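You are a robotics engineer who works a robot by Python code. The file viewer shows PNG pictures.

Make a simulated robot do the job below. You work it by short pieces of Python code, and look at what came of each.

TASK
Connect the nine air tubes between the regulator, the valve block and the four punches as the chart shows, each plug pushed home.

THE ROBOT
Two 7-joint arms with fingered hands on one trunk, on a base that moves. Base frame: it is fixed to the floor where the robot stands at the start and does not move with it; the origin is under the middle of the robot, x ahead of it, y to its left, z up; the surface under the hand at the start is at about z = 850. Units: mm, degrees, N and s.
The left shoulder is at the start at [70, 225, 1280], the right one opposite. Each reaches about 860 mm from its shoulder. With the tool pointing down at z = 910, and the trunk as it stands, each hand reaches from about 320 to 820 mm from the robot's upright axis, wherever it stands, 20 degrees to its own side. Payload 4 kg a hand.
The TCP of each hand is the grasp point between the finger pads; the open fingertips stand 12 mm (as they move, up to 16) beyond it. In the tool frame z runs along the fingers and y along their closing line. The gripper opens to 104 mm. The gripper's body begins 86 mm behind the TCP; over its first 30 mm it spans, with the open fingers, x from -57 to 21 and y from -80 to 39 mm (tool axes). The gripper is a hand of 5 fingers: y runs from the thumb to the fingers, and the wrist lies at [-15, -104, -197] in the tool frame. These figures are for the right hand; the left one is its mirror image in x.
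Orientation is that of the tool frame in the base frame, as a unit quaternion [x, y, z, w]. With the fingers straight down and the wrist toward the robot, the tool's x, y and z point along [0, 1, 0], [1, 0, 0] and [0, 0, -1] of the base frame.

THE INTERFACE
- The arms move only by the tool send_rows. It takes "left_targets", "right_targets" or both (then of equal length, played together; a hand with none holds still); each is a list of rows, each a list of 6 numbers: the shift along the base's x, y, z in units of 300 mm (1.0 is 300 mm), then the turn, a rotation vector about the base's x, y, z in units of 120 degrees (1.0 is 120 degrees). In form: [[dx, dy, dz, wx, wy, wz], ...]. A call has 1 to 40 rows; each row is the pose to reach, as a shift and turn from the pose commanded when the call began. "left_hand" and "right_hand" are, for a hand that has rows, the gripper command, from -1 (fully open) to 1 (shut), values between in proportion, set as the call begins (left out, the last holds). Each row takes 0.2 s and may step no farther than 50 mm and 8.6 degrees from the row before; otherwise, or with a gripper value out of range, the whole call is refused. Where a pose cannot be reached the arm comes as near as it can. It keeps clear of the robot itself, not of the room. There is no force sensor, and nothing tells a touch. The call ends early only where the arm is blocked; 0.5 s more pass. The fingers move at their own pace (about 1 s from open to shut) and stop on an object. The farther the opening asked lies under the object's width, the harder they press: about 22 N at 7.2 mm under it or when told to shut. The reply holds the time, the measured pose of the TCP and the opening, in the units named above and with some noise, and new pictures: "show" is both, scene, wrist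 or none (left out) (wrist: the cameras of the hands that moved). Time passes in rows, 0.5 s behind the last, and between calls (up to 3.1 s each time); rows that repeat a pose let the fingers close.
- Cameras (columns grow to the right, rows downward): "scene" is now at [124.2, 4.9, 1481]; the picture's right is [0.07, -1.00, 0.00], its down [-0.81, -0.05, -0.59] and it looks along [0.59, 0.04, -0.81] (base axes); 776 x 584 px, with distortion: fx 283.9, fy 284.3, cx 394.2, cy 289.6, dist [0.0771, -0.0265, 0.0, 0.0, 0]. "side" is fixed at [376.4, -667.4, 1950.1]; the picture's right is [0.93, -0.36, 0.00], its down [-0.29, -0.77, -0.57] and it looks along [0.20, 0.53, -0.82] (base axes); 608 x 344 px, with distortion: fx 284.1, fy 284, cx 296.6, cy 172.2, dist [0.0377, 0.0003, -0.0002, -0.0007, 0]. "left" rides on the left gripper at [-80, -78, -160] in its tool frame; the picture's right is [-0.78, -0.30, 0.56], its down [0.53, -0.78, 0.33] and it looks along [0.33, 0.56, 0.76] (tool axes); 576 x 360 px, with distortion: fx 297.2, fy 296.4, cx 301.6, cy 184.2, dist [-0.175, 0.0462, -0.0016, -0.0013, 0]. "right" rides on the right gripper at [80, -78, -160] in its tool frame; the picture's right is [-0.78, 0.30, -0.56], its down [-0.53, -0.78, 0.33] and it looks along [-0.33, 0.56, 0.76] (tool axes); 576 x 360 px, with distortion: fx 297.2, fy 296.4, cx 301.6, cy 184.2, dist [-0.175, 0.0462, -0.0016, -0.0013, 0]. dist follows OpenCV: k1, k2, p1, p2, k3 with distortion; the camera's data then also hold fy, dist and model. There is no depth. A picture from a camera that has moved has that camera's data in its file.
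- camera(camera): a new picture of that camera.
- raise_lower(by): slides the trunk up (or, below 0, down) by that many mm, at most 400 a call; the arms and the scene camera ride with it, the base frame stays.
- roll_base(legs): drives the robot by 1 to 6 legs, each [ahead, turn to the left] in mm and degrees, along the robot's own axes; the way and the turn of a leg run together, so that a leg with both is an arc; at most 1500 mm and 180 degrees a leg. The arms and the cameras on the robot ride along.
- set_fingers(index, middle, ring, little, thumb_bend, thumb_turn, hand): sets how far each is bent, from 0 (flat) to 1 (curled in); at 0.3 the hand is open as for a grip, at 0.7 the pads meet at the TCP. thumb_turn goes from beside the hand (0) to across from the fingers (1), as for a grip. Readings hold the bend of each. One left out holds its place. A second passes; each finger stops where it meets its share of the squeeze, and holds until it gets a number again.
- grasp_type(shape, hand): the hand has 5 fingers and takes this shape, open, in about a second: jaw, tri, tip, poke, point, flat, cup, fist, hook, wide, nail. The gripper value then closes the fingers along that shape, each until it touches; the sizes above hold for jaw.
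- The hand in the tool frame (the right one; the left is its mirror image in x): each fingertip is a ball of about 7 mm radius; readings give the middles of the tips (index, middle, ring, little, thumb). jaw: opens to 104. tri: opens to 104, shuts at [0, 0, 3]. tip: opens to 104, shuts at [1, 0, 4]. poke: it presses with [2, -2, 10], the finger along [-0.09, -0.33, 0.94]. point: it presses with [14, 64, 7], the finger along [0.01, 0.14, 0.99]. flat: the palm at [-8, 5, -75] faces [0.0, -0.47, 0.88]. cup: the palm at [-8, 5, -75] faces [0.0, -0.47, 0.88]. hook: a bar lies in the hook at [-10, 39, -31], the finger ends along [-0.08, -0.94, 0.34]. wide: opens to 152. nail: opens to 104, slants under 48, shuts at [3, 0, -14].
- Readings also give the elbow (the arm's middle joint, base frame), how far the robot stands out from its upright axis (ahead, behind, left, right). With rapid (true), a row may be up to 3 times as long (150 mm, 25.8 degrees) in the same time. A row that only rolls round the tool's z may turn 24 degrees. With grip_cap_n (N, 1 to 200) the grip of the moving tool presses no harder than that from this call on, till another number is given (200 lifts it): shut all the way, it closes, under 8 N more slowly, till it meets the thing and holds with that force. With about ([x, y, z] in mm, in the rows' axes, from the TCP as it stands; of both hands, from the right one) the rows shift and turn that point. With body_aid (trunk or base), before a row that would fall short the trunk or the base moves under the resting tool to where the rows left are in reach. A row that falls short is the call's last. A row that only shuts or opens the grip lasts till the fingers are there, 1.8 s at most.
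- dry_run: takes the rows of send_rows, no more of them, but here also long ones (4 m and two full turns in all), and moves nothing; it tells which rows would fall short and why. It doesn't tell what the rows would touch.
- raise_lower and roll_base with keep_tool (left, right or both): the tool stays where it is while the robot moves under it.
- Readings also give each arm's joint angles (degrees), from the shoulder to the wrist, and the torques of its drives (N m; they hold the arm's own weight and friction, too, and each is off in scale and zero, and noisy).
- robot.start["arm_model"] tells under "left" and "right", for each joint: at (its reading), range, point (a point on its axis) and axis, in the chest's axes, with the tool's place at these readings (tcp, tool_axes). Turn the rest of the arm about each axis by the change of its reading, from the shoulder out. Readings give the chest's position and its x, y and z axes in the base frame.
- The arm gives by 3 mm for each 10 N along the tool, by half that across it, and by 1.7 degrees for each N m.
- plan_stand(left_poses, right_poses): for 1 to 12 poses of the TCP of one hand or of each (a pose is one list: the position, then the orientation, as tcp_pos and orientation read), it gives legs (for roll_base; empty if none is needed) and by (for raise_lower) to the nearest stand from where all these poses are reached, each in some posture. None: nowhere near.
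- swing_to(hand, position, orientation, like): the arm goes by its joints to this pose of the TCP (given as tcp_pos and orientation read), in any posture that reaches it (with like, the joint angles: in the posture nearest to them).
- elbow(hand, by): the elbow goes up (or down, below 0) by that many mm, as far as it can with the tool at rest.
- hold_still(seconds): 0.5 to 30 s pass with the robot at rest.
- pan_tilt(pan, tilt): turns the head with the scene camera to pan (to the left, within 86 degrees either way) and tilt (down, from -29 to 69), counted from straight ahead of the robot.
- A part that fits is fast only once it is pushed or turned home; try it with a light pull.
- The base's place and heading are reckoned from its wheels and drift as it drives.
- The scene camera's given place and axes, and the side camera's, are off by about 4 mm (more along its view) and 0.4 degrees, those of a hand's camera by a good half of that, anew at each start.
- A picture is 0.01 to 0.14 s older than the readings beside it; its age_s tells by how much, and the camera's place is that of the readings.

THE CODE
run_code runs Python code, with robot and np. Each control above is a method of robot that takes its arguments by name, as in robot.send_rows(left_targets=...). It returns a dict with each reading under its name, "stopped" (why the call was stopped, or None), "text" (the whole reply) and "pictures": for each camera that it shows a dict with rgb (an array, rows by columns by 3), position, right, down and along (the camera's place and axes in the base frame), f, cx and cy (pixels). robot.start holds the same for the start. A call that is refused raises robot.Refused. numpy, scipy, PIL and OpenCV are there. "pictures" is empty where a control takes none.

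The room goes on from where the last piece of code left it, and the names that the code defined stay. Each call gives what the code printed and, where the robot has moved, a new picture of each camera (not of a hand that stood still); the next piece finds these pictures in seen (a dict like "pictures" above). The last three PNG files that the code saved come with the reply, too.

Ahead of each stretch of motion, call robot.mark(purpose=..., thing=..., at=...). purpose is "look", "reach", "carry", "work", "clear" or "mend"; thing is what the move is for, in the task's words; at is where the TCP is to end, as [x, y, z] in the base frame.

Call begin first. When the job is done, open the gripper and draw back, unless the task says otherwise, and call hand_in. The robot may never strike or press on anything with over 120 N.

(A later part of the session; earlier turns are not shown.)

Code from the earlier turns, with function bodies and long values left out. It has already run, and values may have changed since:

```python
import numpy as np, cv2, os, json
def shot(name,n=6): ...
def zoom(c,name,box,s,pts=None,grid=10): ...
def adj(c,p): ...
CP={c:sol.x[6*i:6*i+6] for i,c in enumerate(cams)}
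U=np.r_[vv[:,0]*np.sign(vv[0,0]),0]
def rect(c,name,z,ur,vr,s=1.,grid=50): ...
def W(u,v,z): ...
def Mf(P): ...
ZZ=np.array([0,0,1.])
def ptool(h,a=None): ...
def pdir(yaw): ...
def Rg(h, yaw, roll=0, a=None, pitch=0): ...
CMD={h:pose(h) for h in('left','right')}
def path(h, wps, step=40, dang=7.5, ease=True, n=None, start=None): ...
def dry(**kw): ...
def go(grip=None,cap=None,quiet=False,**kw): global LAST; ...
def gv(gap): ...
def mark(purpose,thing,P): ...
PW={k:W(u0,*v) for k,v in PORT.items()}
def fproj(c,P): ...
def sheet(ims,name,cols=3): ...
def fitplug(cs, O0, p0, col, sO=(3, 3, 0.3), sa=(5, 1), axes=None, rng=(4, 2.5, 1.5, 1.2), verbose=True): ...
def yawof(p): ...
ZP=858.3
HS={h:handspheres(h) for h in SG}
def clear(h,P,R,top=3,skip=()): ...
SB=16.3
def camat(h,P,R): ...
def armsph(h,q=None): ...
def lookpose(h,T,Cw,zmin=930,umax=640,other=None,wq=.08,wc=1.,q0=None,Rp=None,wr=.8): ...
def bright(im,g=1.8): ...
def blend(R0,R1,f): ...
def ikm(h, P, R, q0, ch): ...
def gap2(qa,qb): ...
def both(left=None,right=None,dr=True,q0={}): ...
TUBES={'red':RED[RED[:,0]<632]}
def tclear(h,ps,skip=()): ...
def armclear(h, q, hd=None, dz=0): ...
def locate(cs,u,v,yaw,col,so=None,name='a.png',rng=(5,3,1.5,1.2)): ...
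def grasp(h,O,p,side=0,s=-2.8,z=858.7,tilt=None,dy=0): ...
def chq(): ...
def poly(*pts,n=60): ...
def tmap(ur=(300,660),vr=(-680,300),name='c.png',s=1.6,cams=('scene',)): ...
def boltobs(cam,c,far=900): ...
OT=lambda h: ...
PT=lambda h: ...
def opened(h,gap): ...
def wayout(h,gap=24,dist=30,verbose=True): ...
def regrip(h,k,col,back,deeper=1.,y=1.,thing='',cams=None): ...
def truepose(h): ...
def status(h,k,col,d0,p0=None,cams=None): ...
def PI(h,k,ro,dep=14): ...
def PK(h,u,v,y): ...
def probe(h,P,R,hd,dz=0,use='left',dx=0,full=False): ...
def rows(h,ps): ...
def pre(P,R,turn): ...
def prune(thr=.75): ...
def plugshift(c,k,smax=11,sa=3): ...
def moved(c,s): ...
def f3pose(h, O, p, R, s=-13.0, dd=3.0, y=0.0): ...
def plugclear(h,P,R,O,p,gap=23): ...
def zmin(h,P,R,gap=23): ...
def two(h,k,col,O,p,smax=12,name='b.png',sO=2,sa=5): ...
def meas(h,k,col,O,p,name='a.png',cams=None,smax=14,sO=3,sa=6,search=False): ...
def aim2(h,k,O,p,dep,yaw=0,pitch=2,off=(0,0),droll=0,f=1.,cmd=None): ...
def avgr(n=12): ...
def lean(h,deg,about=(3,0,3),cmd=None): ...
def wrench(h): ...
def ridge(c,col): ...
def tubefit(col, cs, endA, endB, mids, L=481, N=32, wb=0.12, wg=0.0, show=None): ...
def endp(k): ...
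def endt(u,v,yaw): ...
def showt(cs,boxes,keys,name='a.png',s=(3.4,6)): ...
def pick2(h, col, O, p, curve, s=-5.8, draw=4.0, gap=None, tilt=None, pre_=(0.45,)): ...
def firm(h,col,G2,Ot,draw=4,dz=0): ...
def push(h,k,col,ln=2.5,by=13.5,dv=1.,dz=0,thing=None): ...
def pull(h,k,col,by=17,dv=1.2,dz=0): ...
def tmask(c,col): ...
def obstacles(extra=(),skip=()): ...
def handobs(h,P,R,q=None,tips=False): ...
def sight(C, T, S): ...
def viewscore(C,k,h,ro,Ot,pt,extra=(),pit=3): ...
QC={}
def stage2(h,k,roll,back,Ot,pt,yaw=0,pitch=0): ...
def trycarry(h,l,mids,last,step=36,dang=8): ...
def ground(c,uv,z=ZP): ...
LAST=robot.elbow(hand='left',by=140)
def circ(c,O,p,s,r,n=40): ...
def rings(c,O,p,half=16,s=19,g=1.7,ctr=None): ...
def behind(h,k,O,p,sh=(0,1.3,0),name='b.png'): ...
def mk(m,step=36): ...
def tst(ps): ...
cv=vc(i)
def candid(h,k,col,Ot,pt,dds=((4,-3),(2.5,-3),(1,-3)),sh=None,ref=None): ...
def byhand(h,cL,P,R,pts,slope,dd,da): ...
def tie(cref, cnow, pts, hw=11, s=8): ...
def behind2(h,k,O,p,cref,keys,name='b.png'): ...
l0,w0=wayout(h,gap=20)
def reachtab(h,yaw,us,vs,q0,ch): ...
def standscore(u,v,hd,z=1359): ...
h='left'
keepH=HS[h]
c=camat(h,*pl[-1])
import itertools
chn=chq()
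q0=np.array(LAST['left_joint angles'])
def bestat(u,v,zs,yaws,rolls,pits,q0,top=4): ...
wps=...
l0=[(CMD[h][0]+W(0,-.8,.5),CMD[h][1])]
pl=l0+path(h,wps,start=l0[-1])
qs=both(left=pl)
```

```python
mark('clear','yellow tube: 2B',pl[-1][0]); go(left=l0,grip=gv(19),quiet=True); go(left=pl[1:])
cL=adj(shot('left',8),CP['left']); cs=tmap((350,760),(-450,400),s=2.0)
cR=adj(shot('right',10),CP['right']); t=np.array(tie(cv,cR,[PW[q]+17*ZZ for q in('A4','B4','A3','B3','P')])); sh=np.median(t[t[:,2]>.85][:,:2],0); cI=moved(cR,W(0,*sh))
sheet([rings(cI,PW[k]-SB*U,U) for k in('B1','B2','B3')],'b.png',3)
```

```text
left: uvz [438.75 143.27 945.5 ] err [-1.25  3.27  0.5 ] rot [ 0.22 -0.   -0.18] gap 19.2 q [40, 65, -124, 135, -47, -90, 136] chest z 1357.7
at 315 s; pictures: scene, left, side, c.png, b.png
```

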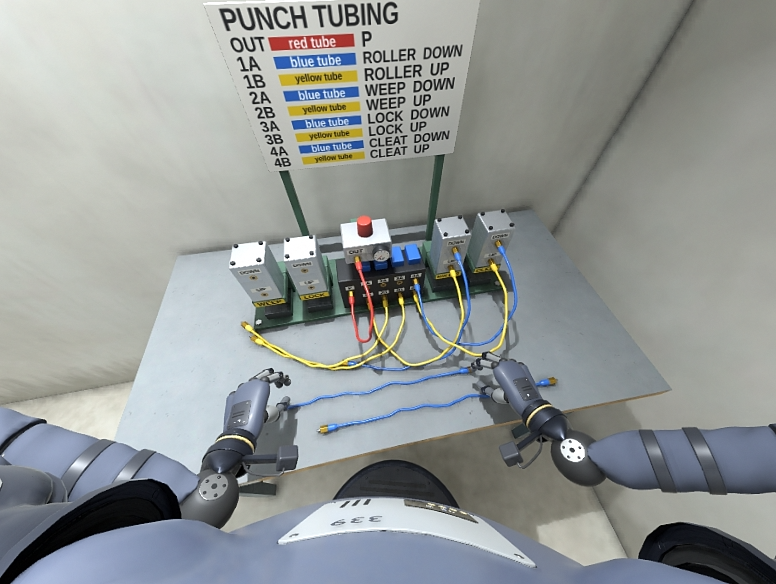

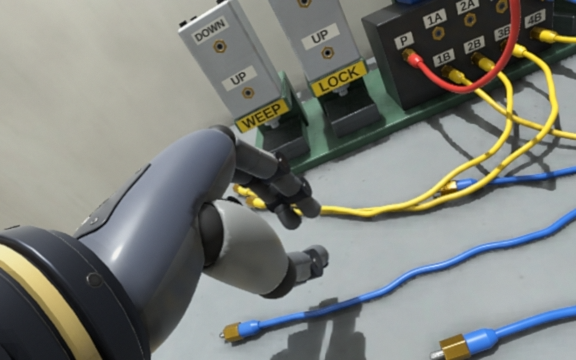

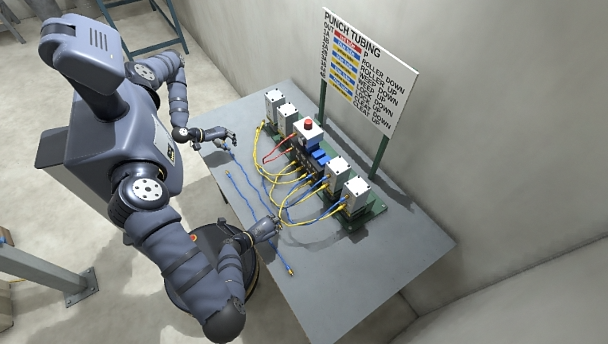

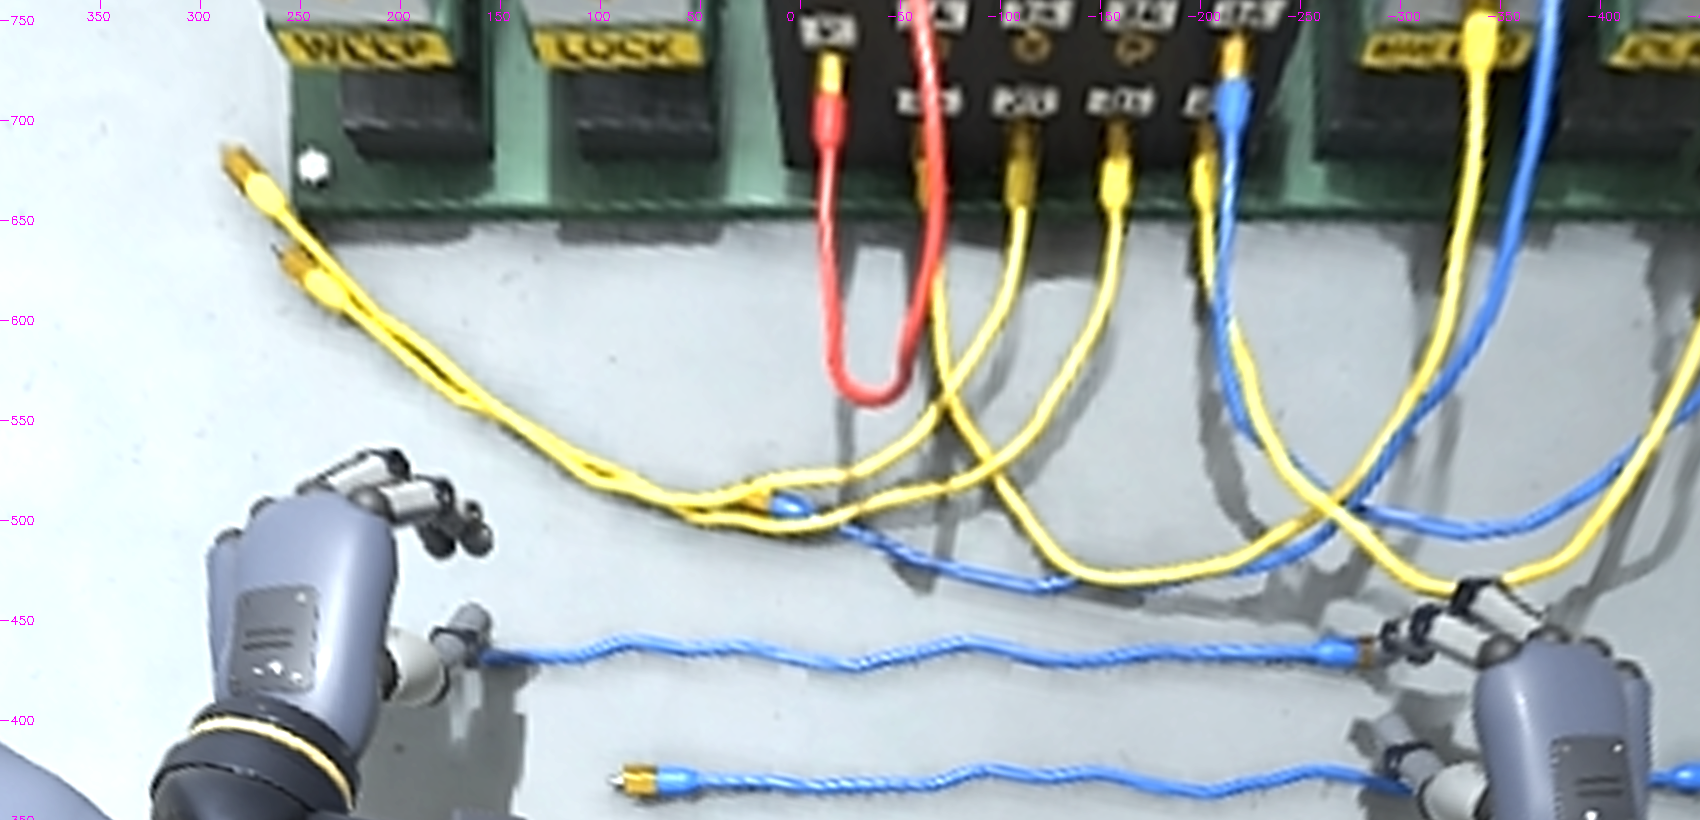

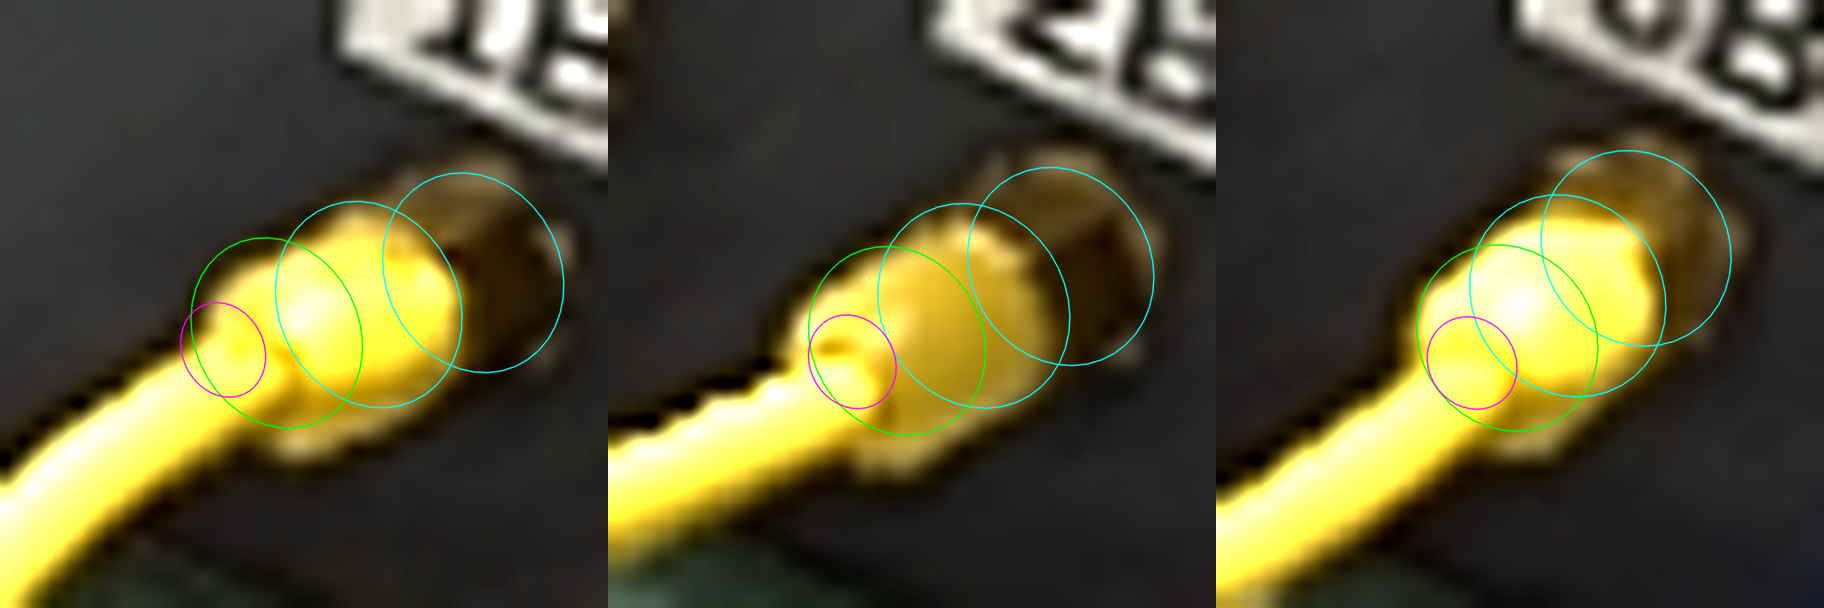

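```python
cs=adj(shot('scene',12),CP['scene']); cd=adj(shot('side',12),CP['side'])
sheet([bright(rect(cs,None,ZP,(470,720),(-20,330),4,25),1.0)],'a.png'); sheet([bright(zoom(cL,None,(210,130,530,250),5,grid=0),1.0)],'b.png')
O1,p1=fitplug([cs],W(669,272,ZP),pdir(42),'yellow',sO=(3,3,.3)); O2,p2=fitplug([cs],W(621,245,ZP),pdir(48),'yellow',sO=(3,3,.3)); print(Mf(O1),yawof(p1),Mf(O2),yawof(p2))
print(np.c_[np.arange(len(HS['left'])),HS['left']].round(0).astype(int).tolist())
```

```text
plug [667.55 271.83 858.29] yaw 41.3 pitch -0.2 x [-1.19  0.84 -0.01 -0.65 -0.24  0.02] sd [0.53 0.2  0.3  1.29 0.97] n [35] cost 4.2
plug [619.99 242.97 858.29] yaw 44.4 pitch 0.2 x [-2.19 -0.6  -0.01 -3.56  0.15 -0.  ] sd [0.49 0.43 0.3  1.67 0.97] n [22] cost 6.0
[667.55 271.83 858.29] 41.348453460871625 [619.99 242.97 858.29] 44.444633220556646
[[0, -89, -83, -163, 16], [1, -86, -88, -161, 16], [2, -78, -79, -170, 16], [3, -75, -84, -168, 16], [4, -65, -84, -167, 9], [5, -52, -84, -168, 9], [6, -38, -85, -170, 9], [7, -25, -85, -171, 9], [8, 15, -104, -197, 37], [9, 15, -80, -165, 37], [10, 15, -62, -141, 36], [11, 5, -35, -118, 26], [12, 30, -35, -118, 26], [13, 0, -5, -98, 21], [14, 36, -5, -98, 21], [15, 18, -5, -98, 21], [16, -11, 25, -78, 11], [17, 9, 28, -78, 11], [18, 28, 25, -80, 11], [19, 46, 18, -86, 11], [20, -9, 33, -35, 9], [21, 10, 35, -35, 9], [22, -8, 24, -12, 8], [23, 10, 25, -12, 8], [24, -7, 13, 4, 7], [25, 10, 13, 4, 7], [26, 27, 27, -35, 9], [27, 26, -2, -38, 8], [28, 42, 18, -48, 8], [29, 38, -4, -48, 8], [30, 0, -15, 3, 9], [31, -2, -28, -17, 10], [32, -6, -38, -52, 13], [33, -8, -30, -78, 17]]
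at 315 s; pictures: a.png, b.png
```

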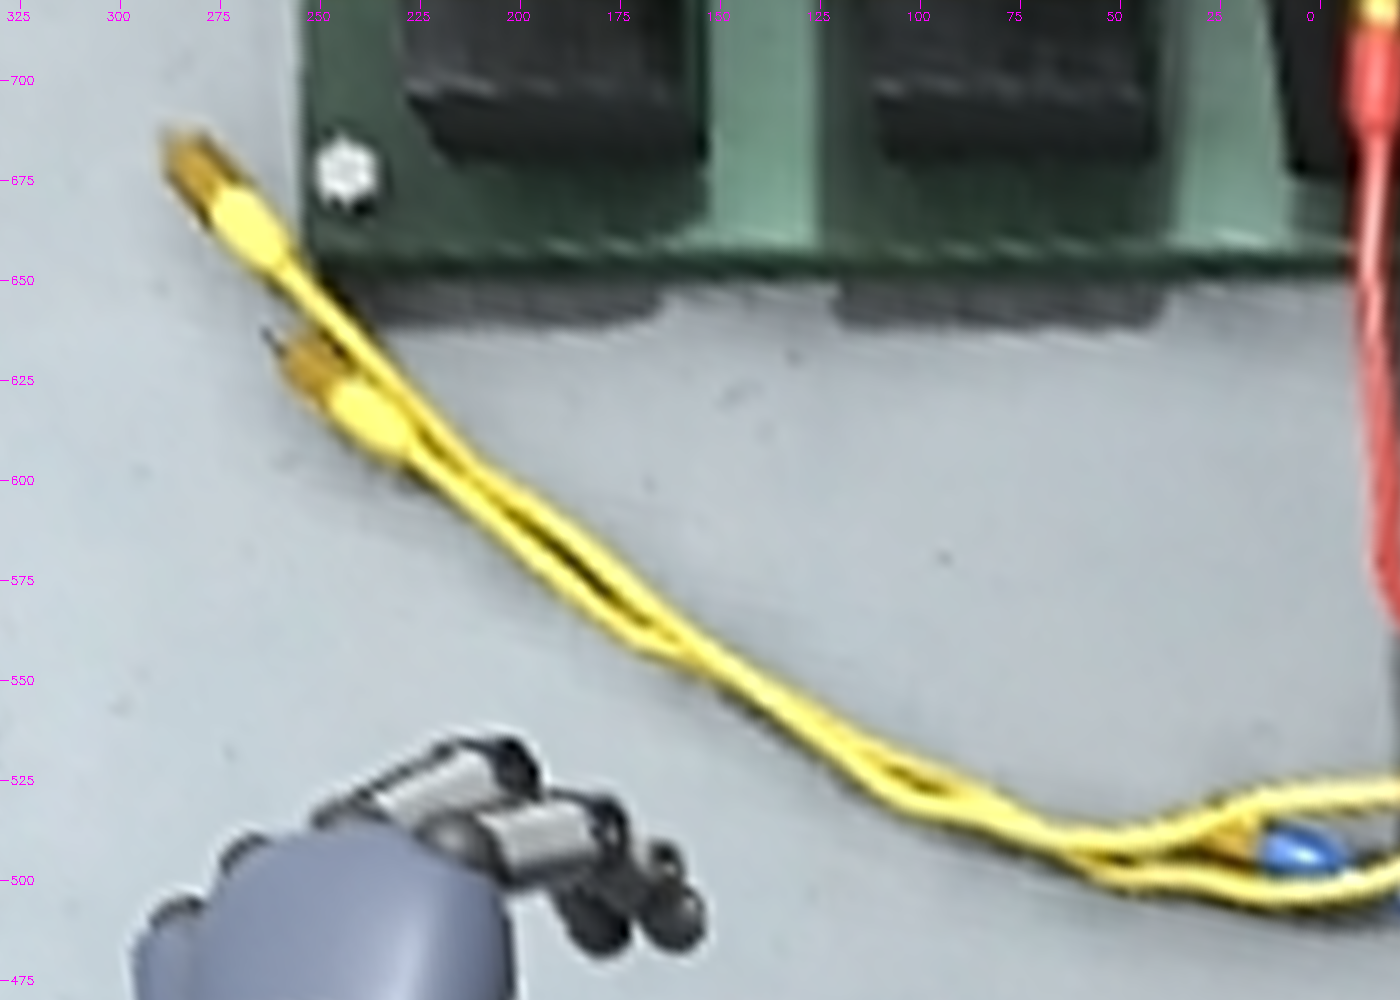

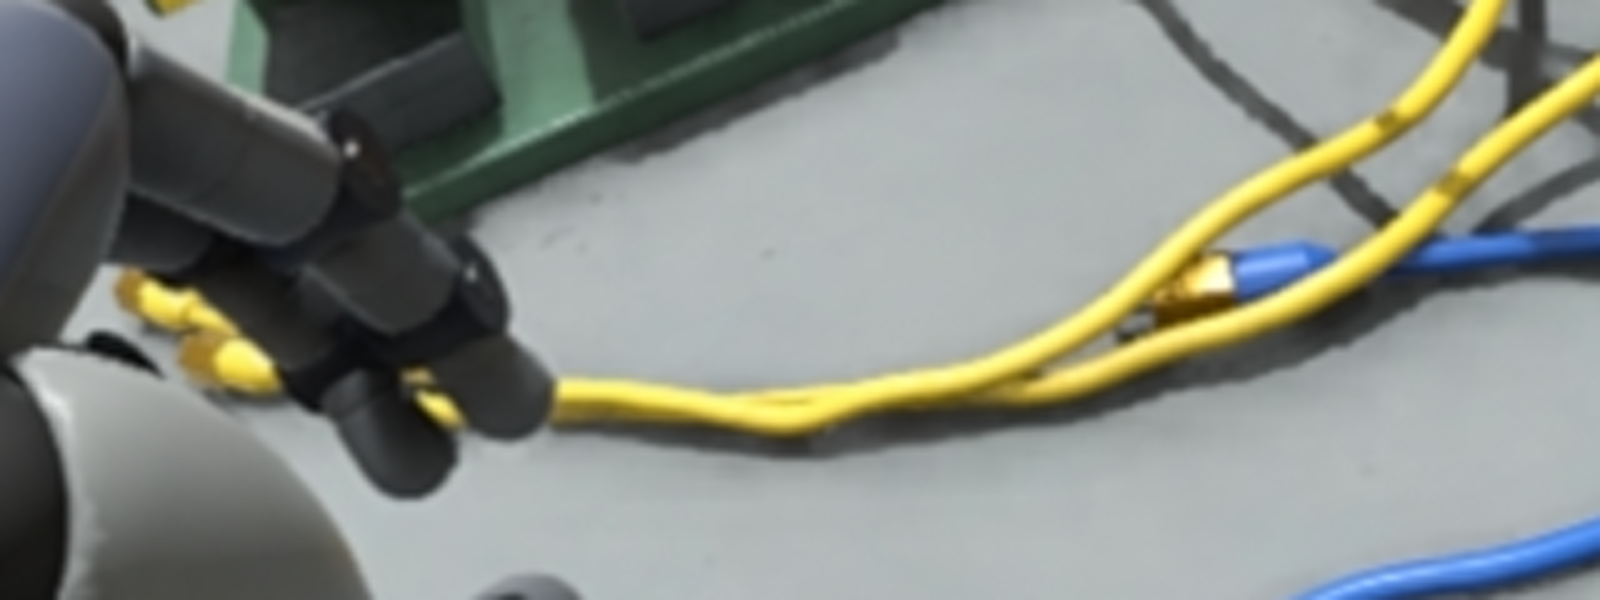

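```python
h='left'; HS[h]=opened(h,34)
def rk(u,v,z,yaw): R=Rg(h,yaw,-1); return W(u,v,z),R
wa=[(W(520,180,935),Rg(h,-112,-10,pitch=3)),rk(588,202,895,-134),rk(594,202,864,-136)]
wb=[rk(575,214,863,-131),rk(540,229,863,-120),rk(505,236,863,-108),rk(478,238,863,-100)]
wc=[rk(483,236,890,-102),(W(495,190,935),Rg(h,-115,-12,pitch=5)),(W(505,125,950),Rg(h,-125,-22,pitch=8))]
pa=path(h,wa); pb=path(h,wb,step=25,start=pa[-1]); pc=path(h,wc,start=pb[-1]); pl=pa+pb+pc
print(len(pa),len(pb),len(pc),[clear(h,*q,top=1)[0][:2] for q in pl]); print(tclear(h,pl,skip=('y1','y2')))
qs=both(left=pl); print([armclear(h,q) for q in qs['left'][::3]]); HS[h]=keepH
P,R=pa[-1]; print([Mf(P+R@np.array(x)).round(1) for x in([-7,24,3.5],[10,24,4.5],[0,-25,2.8])])
print([ (P+R@np.array(LAST['left_fingertips'][i]))[2].round(1) for i in (0,1,4)])
```

```text
9 7 7 [(181.7, 'W'), (156.7, 'W'), (131.9, 'W'), (107.9, 'W'), (83.6, 'W'), (56.9, 'W'), (30.5, 'W'), (17.3, 'W'), (15.0, 'W'), (29.3, 'W'), (47.6, 'plate'), (66.4, 'plate'), (83.8, 'plate'), (102.0, 'plate'), (120.2, 'plate'), (127.9, 'plate'), (130.7, 'plate'), (133.7, 'plate'), (130.7, 'W'), (128.7, 'W'), (126.3, 'W'), (124.7, 'W'), (123.6, 'W')]
{'red': (116, 22), 'y3': (188, 22), 'bb': (145, 22), 'y4': (307, 22), 'ba': (299, 22)}
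left 23 margin 9 end q [ 36  81 -96 123 -64 -28 139] clear (15.0, 'W', 19)
arms apart 303 at 0
['every row is in reach']
[((182, 'W'), (105, 'y2'), 924), ((108, 'W'), (76, 'y1'), 919), ((31, 'W'), (40, 'y2'), 890), ((29, 'W'), (9, 'y2'), 851), ((84, 'plate'), (34, 'y1'), 851), ((128, 'plate'), (72, 'y1'), 851), ((131, 'W'), (83, 'y1'), 907), ((125, 'W'), (89, 'y1'), 928)]
[array([605.4, 179.6, 861.7]), array([617.6, 191.3, 858.9]), array([576.5, 219.7, 860.8])]
[np.float64(860.8), np.float64(859.5), np.float64(860.6)]
at 315 s; pictures: scene, side
```

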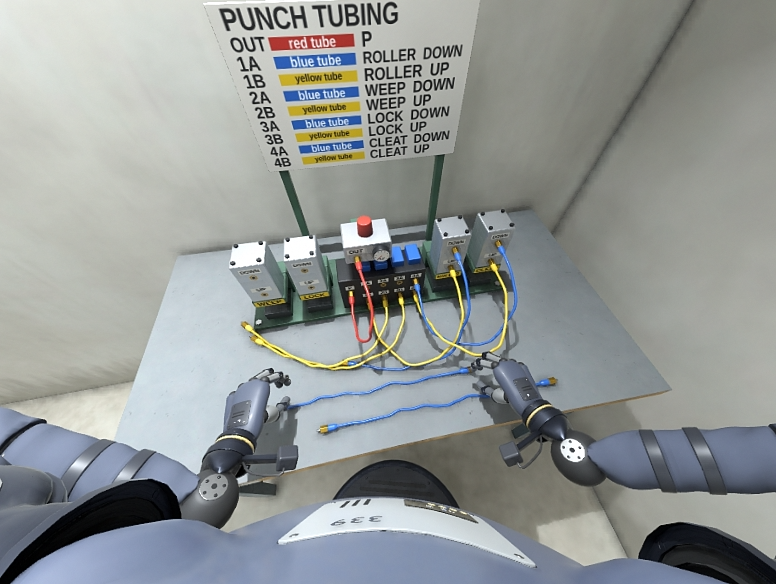

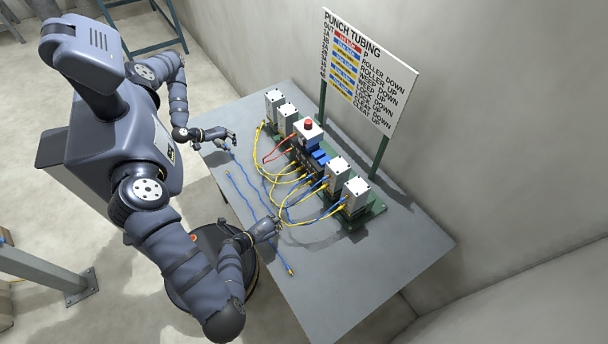

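```python
wb=[rk(575,214,863,-131),rk(542,229,863,-120),rk(510,236,863,-108),rk(486,238,863,-100)]
pb=path(h,wb,step=25,start=pa[-1])
mark('reach','yellow tubes: loose ends',pa[-1][0]); go(left=pa,grip=gv(34)); c0=shot('left',3)
mark('carry','yellow tubes: loose ends away from the base plate',pb[-1][0]); go(left=pb)
cs=tmap((380,700),(-150,420),s=2.8); sheet([bright(c0['rgb'],1.1)],'a.png')
```

```text
left: uvz [592.17 200.93 864.8 ] err [-1.83 -1.07  0.8 ] rot [ 0.06  0.03 -0.03] gap 34.3 q [72, 68, -127, 95, 2, 1, 79] chest z 1357.8
left: uvz [485.27 238.25 862.3 ] err [-0.73  0.25 -0.7 ] rot [ 0.2  -0.12 -0.1 ] gap 36.2 q [25, 81, -91, 118, -24, -38, 116] chest z 1357.7
at 319 s; pictures: scene, left, side, c.png, a.png
```

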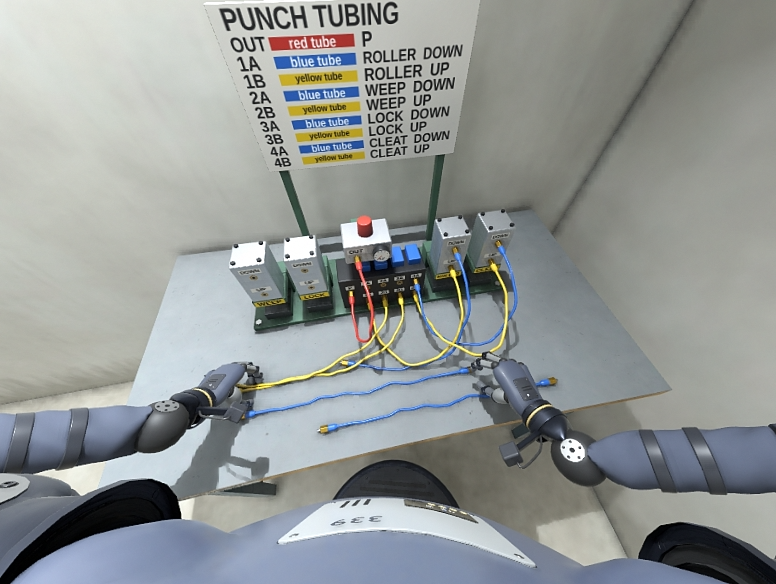

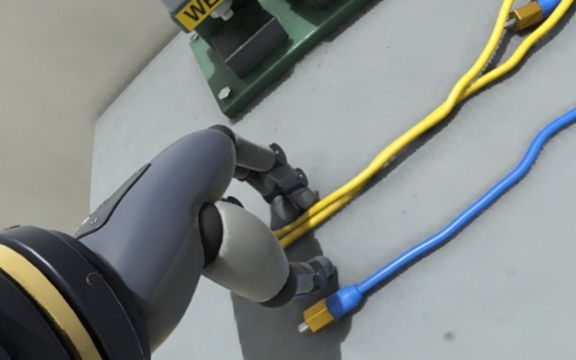

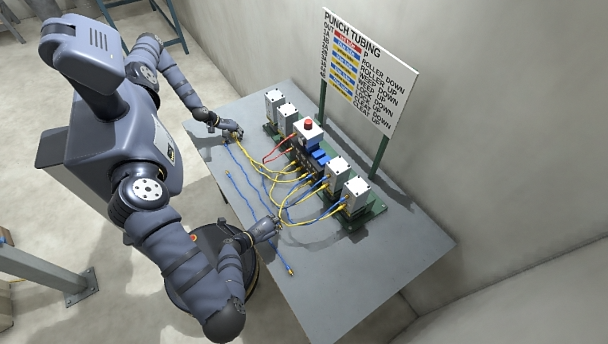

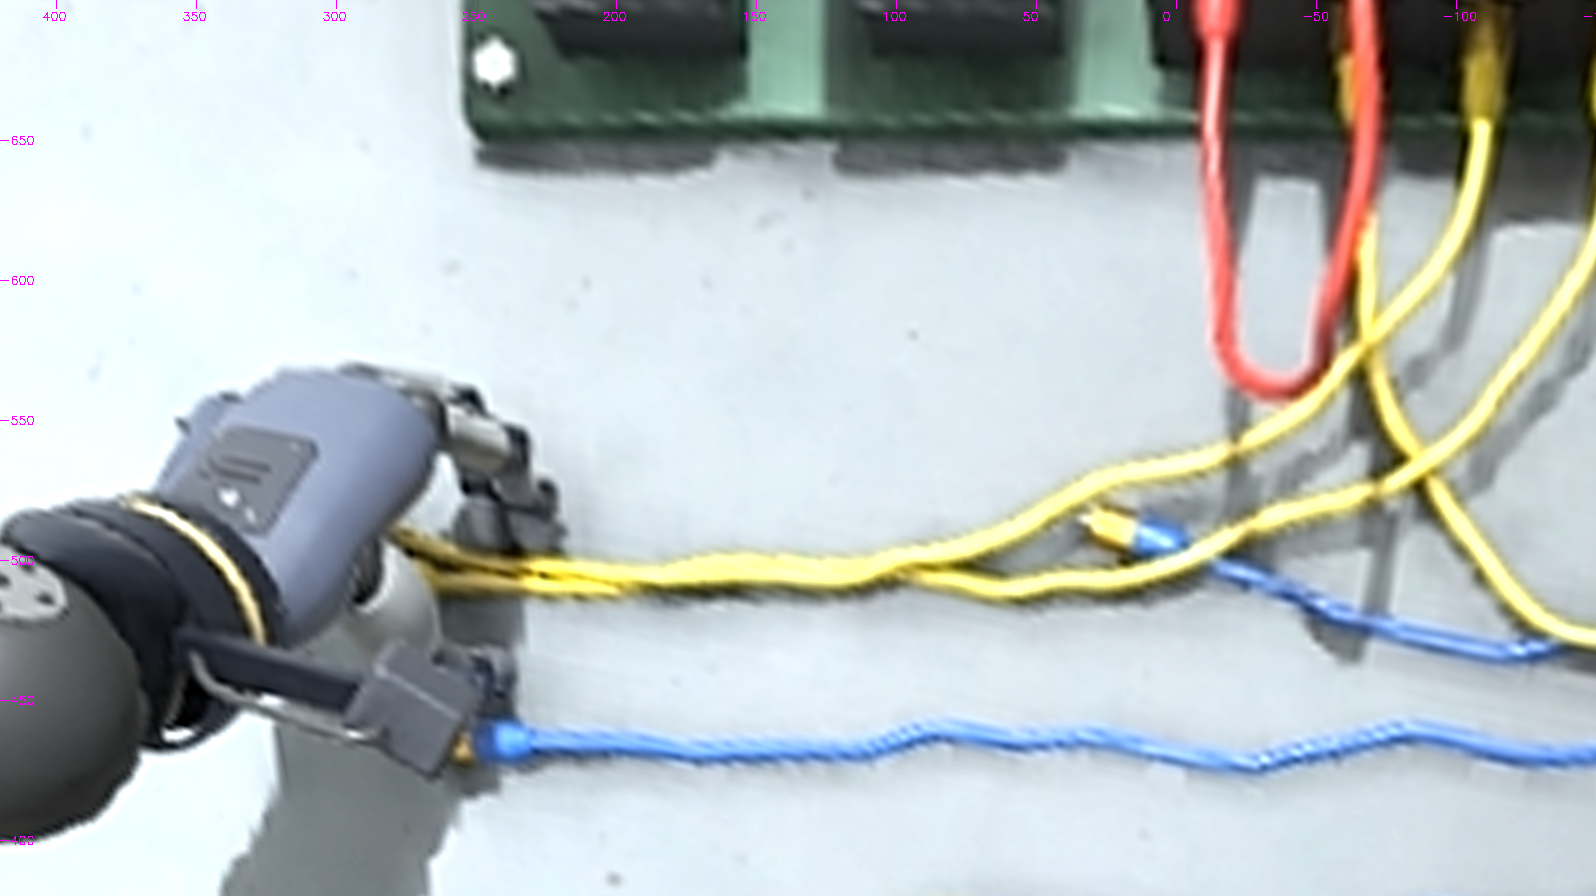

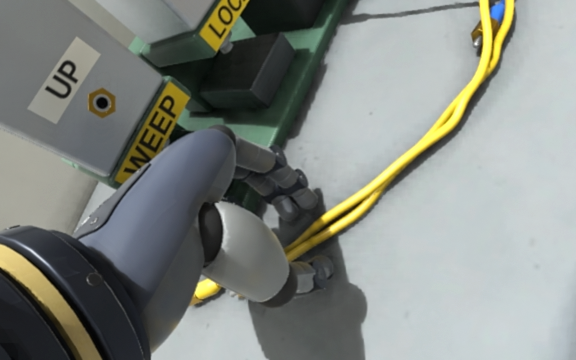

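```python
cL=adj(shot('left',8),CP['left']); cs=adj(shot('scene',10),CP['scene']); cR=adj(shot('right',8),CP['right'])
O,p=locate([cs,cR],510,14,72,'blue'); 
sheet([bright(zoom(cL,None,(440,0,576,110),6,grid=0),1.1),bright(zoom(cR,None,(0,0,576,360),1.8,grid=0),1.1)],'b.png',2)
sheet([bright(rect(cs,None,ZP,(450,570),(-130,110),6,10),1.0)],'c.png')
print(fproj(cR,O[None]),fproj(cL,O[None]))
```

```text
plug [509.39  14.69 858.52] yaw 76.3 pitch 1.2 x [0.47 0.8  0.22 4.28 1.16 0.02 0.63] sd [0.37 0.19 0.22 1.04 0.87] n [32, 21] cost 35.7
[[25.06 91.11]] [[534.18  10.11]]
at 319 s; pictures: a.png, c.png
```

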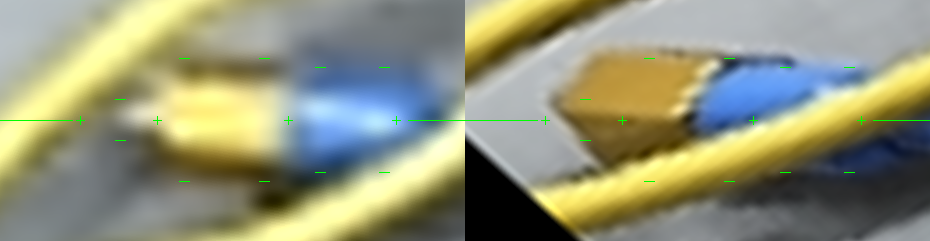

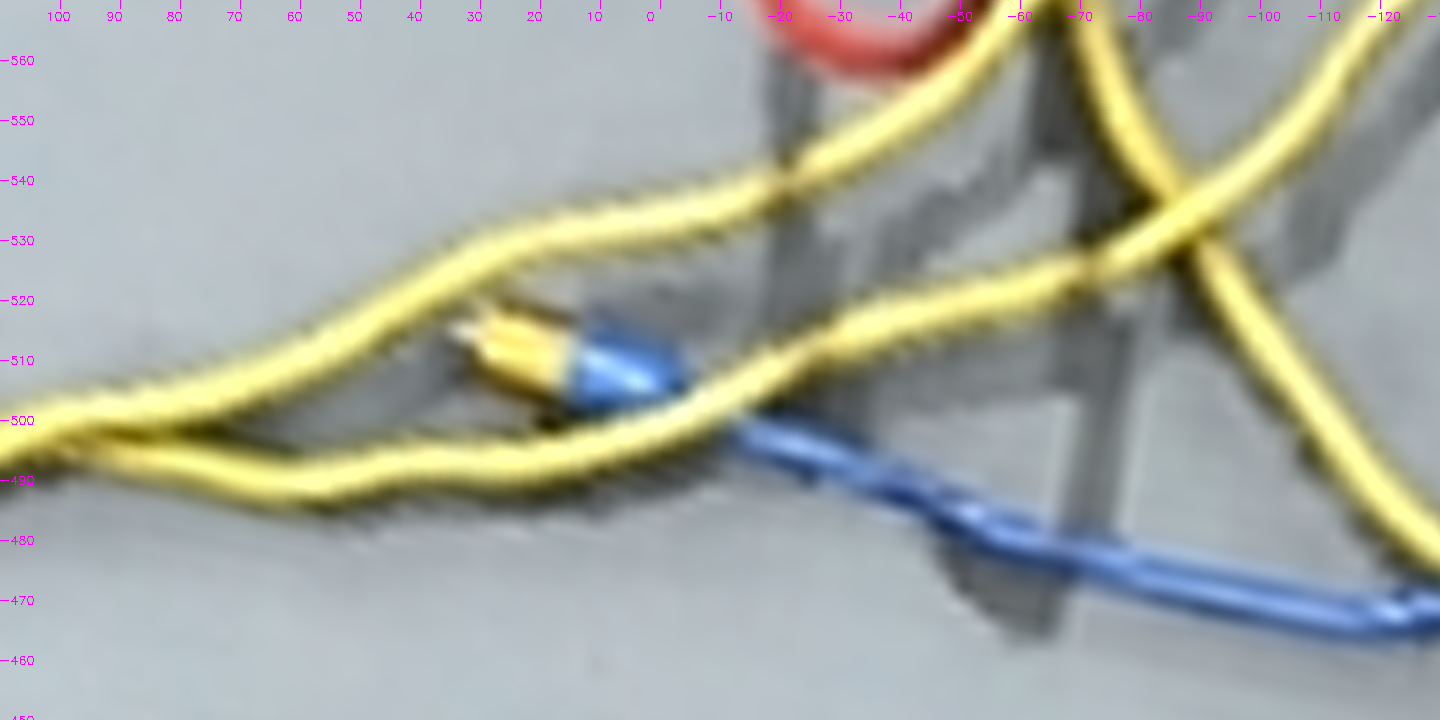

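```python
h='left'
wc=[rk(491,238,890,-103),(W(488,262,935),Rg(h,-115,-10,pitch=6))]
pc=path(h,wc); qs=both(left=pc)
c=camat(h,*pc[-1]); print(Mf(c['position']),fproj(c,np.array([PW['A1'],W(511,14,ZP),PW['A1']-60*U])))
Gr=grasp('right',O,p,s=-4,z=861); qr=ikm('right',*Gr,[50,10,-60,60,30,-90,140],chq()); print(qr, gap2([qs['left'][-1]],[qr[0]]))
```

```text
left 4 margin 14 end q [ 34  96 -98 119 -74 -20 158] clear (127.5, 'plate', 21)
arms apart 409 at 0
['every row is in reach']
[ 372.96  263.78 1093.51] [[397.66 -27.99]
 [485.89  89.81]
 [437.3  -29.62]]
(array([ 39.14,   0.33, -93.37,  85.48,   0.75, -79.6 ,  96.03]), np.float64(0.009389004255350334), np.float64(19.326271411933494)) [147]
at 319 s; pictures: scene, side
```

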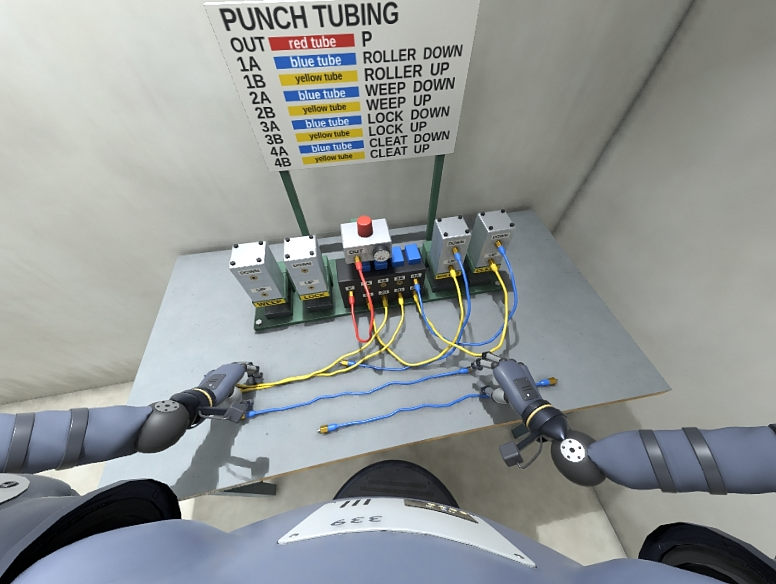

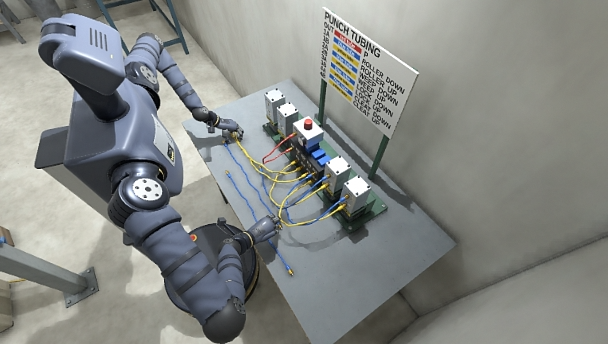

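```python
OtR=np.array([6,0,3.]); ptR=np.array(ptool('right'))
for ro in (50,60,65,70,80):
    a=stage2('right','A1',ro,-9.7,OtR,ptR); b=stage2('right','A1',ro,16,OtR,ptR,pitch=3); q=ikm('right',*a,[20,28,-18,97,54,-86,129],chq()); print(ro,clear('right',*a),clear('right',*b,top=2),tclear('right',[b,a],skip=('bb',)),q[0].round(),round(q[2]),armclear('right',q[0]))
QC.clear()
for u in (380,430,480,530):
    print(u,[ [round(viewscore(np.array([u,v,z],float),'A1','right',65,OtR,ptR)) for z in (1000,1050,1100)] for v in (120,180,240)])
oth=armsph('right',qr[0])
Pl,Rl,ql=lookpose('left',PW['A1']-40*U-20*ZZ,W(440,210,1060),zmin=900,other=oth,Rp=Rg('left',-120,-22,pitch=8))
```

```text
50 [(-4.8, 'gauge', 11), (7.9, 'block', 22), (10.2, 'reg', 0)] [(11.1, 'reg', 0), (22.1, 'plugP', 30)] {'red': (-3, 0), 'y3': (32, 0), 'y4': (80, 0), 'ba': (49, 0), 'y2': (51, 0), 'y1': (36, 0)} [ 51.   2. -61.  65.  52. -81. 130.] 21 ((-5, 'gauge'), (5, 'red'), 932)
60 [(7.4, 'gauge', 10), (7.9, 'block', 22), (19.1, 'reg', 11)] [(22.1, 'reg', 1), (24.0, 'plugB2', 22)] {'red': (-1, 0), 'y3': (31, 0), 'y4': (67, 0), 'ba': (39, 0), 'y2': (45, 0), 'y1': (31, 0)} [ 48.   5. -58.  64.  59. -76. 124.] 24 ((7, 'gauge'), (6, 'red'), 928)
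65 [(7.9, 'block', 22), (15.1, 'gauge', 10), (19.5, 'plugB2', 21)] [(20.2, 'plugB2', 20), (23.7, 'plugB1', 24)] {'red': (0, 0), 'y3': (31, 0), 'y4': (61, 0), 'ba': (36, 0), 'y2': (43, 0), 'y1': (26, 0)} [ 46.   5. -53.  63.  60. -75. 120.] 24 ((8, 'block'), (8, 'red'), 925)
70 [(7.9, 'block', 22), (15.4, 'plugB2', 21), (21.5, 'plugB1', 23)] [(16.1, 'plugB2', 20), (21.8, 'plugB1', 22)] {'red': (3, 0), 'y3': (30, 0), 'y4': (56, 0), 'ba': (33, 0), 'y2': (42, 0), 'y1': (22, 0)} [ 44.   5. -50.  62.  63. -73. 115.] 24 ((8, 'block'), (9, 'red'), 921)
80 [(6.4, 'block', 33), (7.8, 'plugB2', 21), (10.0, 'R', 2)] [(8.2, 'plugB2', 20), (10.0, 'R', 2)] {'red': (8, 0), 'y3': (25, 0), 'y4': (48, 0), 'ba': (19, 0), 'y2': (27, 0), 'y1': (14, 0)} [ 41.   5. -45.  57.  71. -71. 106.] 24 ((6, 'block'), (12, 'red'), 913)
380 [[8, 12, 17], [1, 6, 12], [-2, 3, 9]]
430 [[4, 10, 17], [-1, 6, 13], [0, 5, 9]]
480 [[2, 11, 17], [1, 7, 12], [-2, 3, 9]]
530 [[2, 10, 16], [-1, 6, 12], [-2, 3, 9]]
look q [ 32.  80. -87. 108. -80. -24. 162.] tcp [582.91 180.66 929.76] cam [ 439.89  209.55 1060.43] px [[453.83  63.33]] z [ 0.24 -0.4  -0.89] y [ 0.82 -0.4   0.4 ] pen [0. 0. 0. 0.] turn 2.0024234654460704
at 319 s; pictures: none, as the robot has not moved
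```

```python
Pl,Rl,ql=lookpose('left',PW['A1']-40*U-10*ZZ,W(420,195,1085),zmin=900,other=oth,Rp=Rg('left',-122,-24,pitch=8),umax=630)
wc=[rk(492,238,890,-103),(Pl,Rl)]
pc=path('left',wc); qs=both(left=pc); print(gap2([qs['left'][-1]],[qr[0]]),armclear('left',qs['left'][-1]))
t=dry(left=pc)
if t.startswith('every') and armclear('left',qs['left'][-1])[0][0]>15:
    mark('clear','yellow tubes: loose ends',Pl); go(left=pc)
    cs=tmap((380,700),(-150,420),s=2.8)
```

```text
look q [ 29.  83. -84. 116. -68. -23. 147.] tcp [561.74 166.41 952.93] cam [ 419.98  194.78 1085.08] px [[426.25  74.72]] z [ 0.22 -0.38 -0.9 ] y [ 0.81 -0.43  0.38] pen [0. 0. 0. 0.] turn 2.0563132855518282
left 6 margin 22 end q [ 30  83 -84 116 -68 -23 148] clear (69.4, 'W', 26)
arms apart 409 at 0
['every row is in reach']
[80] ((70, 'W'), (81, 'y1'), 935)
left: uvz [561.02 167.07 952.9 ] err [-0.72  0.66 -0.03] rot [0.14 0.11 0.36] gap 34.5 q [32, 83, -88, 116, -68, -24, 147] chest z 1359.8
at 321 s; pictures: scene, left, side, c.png
```

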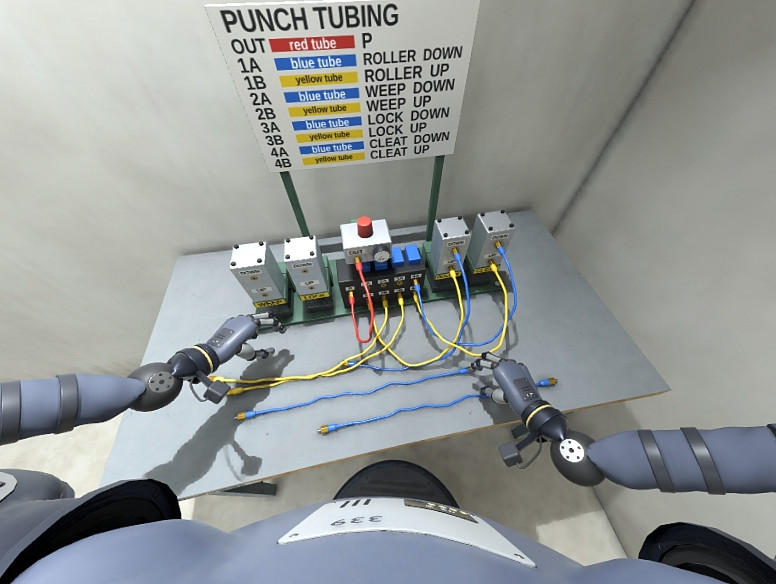

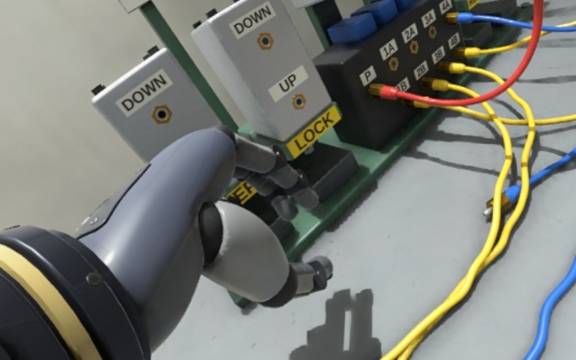

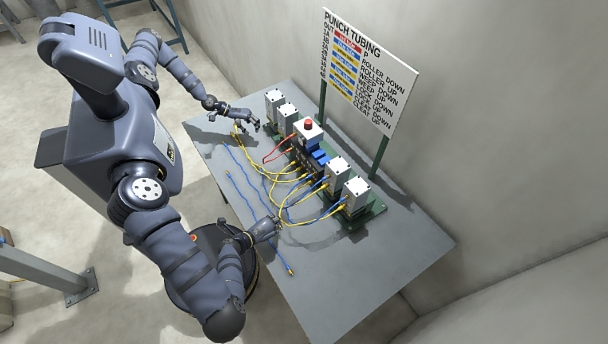

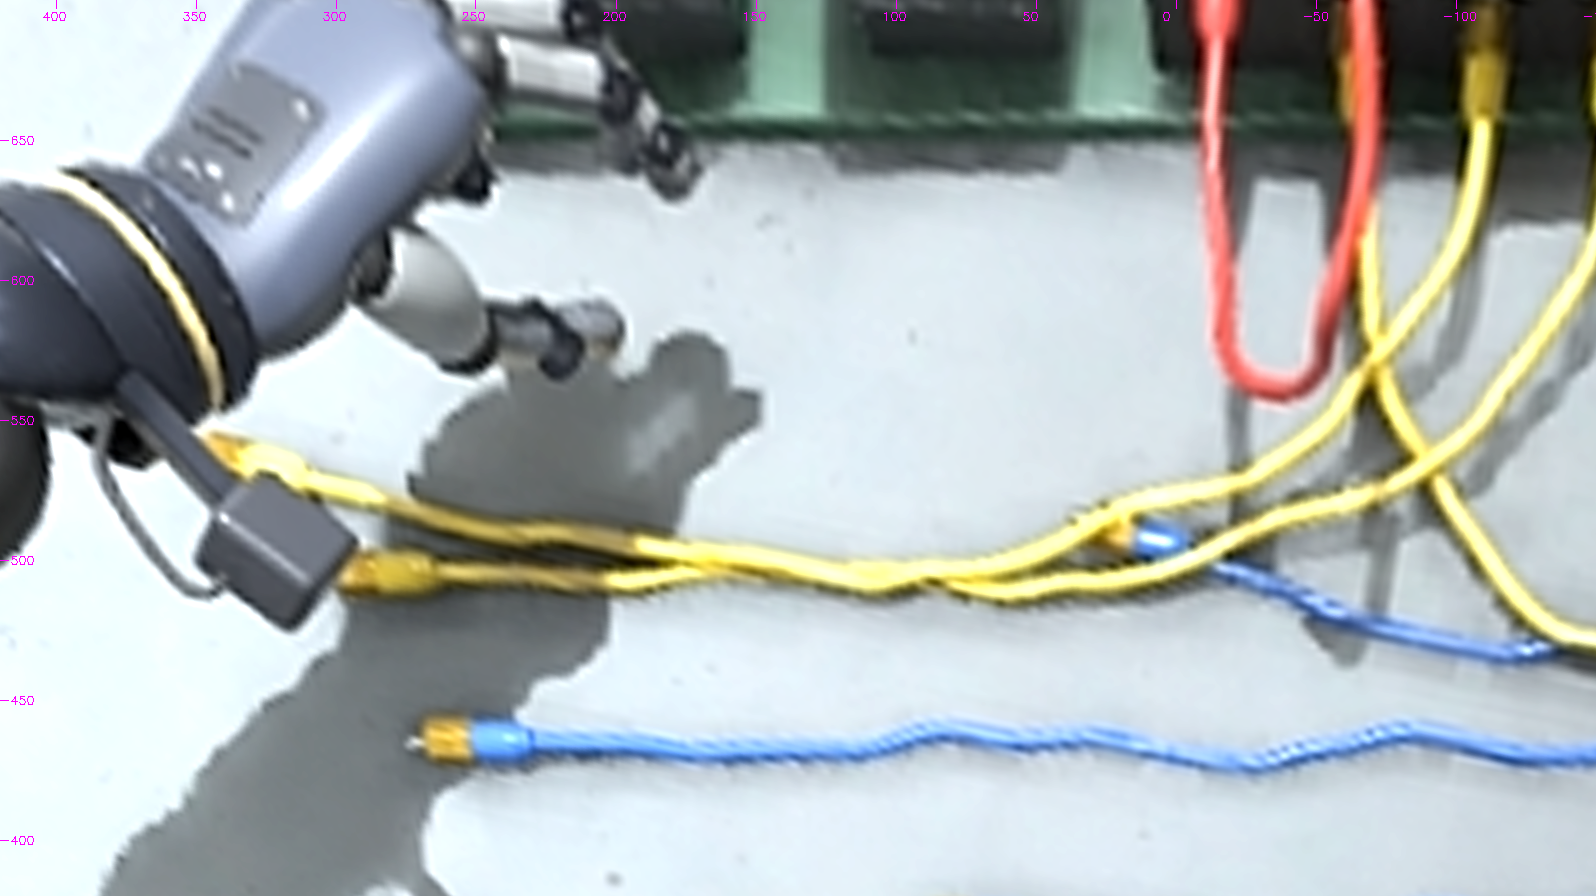

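```python
cL=adj(shot('left',10),CP['left']); cs=adj(shot('scene',10),CP['scene']); cR=adj(shot('right',10),CP['right']); cd=adj(shot('side',10),CP['side'])
A=lambda *x: np.array(x,float)
TUBES['y1']=tubefit('yellow',[cs,cL,cR],endp('B2'),endt(536,333,72),[A(560,-85,893),A(520,-25,882),A(510,25,872),A(495,90,862),A(503,170,856),A(514,250,855)])
TUBES['y2']=tubefit('yellow',[cs,cL,cR],endp('B3'),endt(496,284,92),[A(560,-128,893),A(512,-75,882),A(494,-10,868),A(488,55,857),A(497,150,855),A(493,210,855)])
showt([cs,cL],[(200,290,420,400),(380,30,576,300)],['y1','y2'],s=(4.5,3.2))
showt([cR],[(0,0,330,200)],['y1','y2'],name='b.png',s=(4,))
for k in('y1','y2'): G=TUBES[k]; print(k,G[(G[:,1]>-80)&(G[:,1]<90)][::2].round(0).tolist())
```

```text
y1 [[562.0, -76.0, 887.0], [552.0, -67.0, 884.0], [542.0, -57.0, 881.0], [533.0, -46.0, 879.0], [526.0, -34.0, 877.0], [520.0, -20.0, 876.0], [516.0, -7.0, 874.0], [513.0, 7.0, 873.0], [510.0, 21.0, 870.0], [506.0, 34.0, 867.0], [502.0, 47.0, 862.0], [499.0, 60.0, 858.0], [496.0, 74.0, 855.0], [495.0, 88.0, 855.0]]
y2 [[523.0, -77.0, 873.0], [518.0, -64.0, 871.0], [513.0, -51.0, 870.0], [509.0, -37.0, 868.0], [505.0, -24.0, 866.0], [502.0, -11.0, 863.0], [498.0, 3.0, 861.0], [496.0, 17.0, 858.0], [495.0, 30.0, 856.0], [494.0, 44.0, 855.0], [493.0, 59.0, 854.0], [494.0, 73.0, 854.0], [494.0, 87.0, 855.0]]
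at 321 s; pictures: a.png, b.png
```

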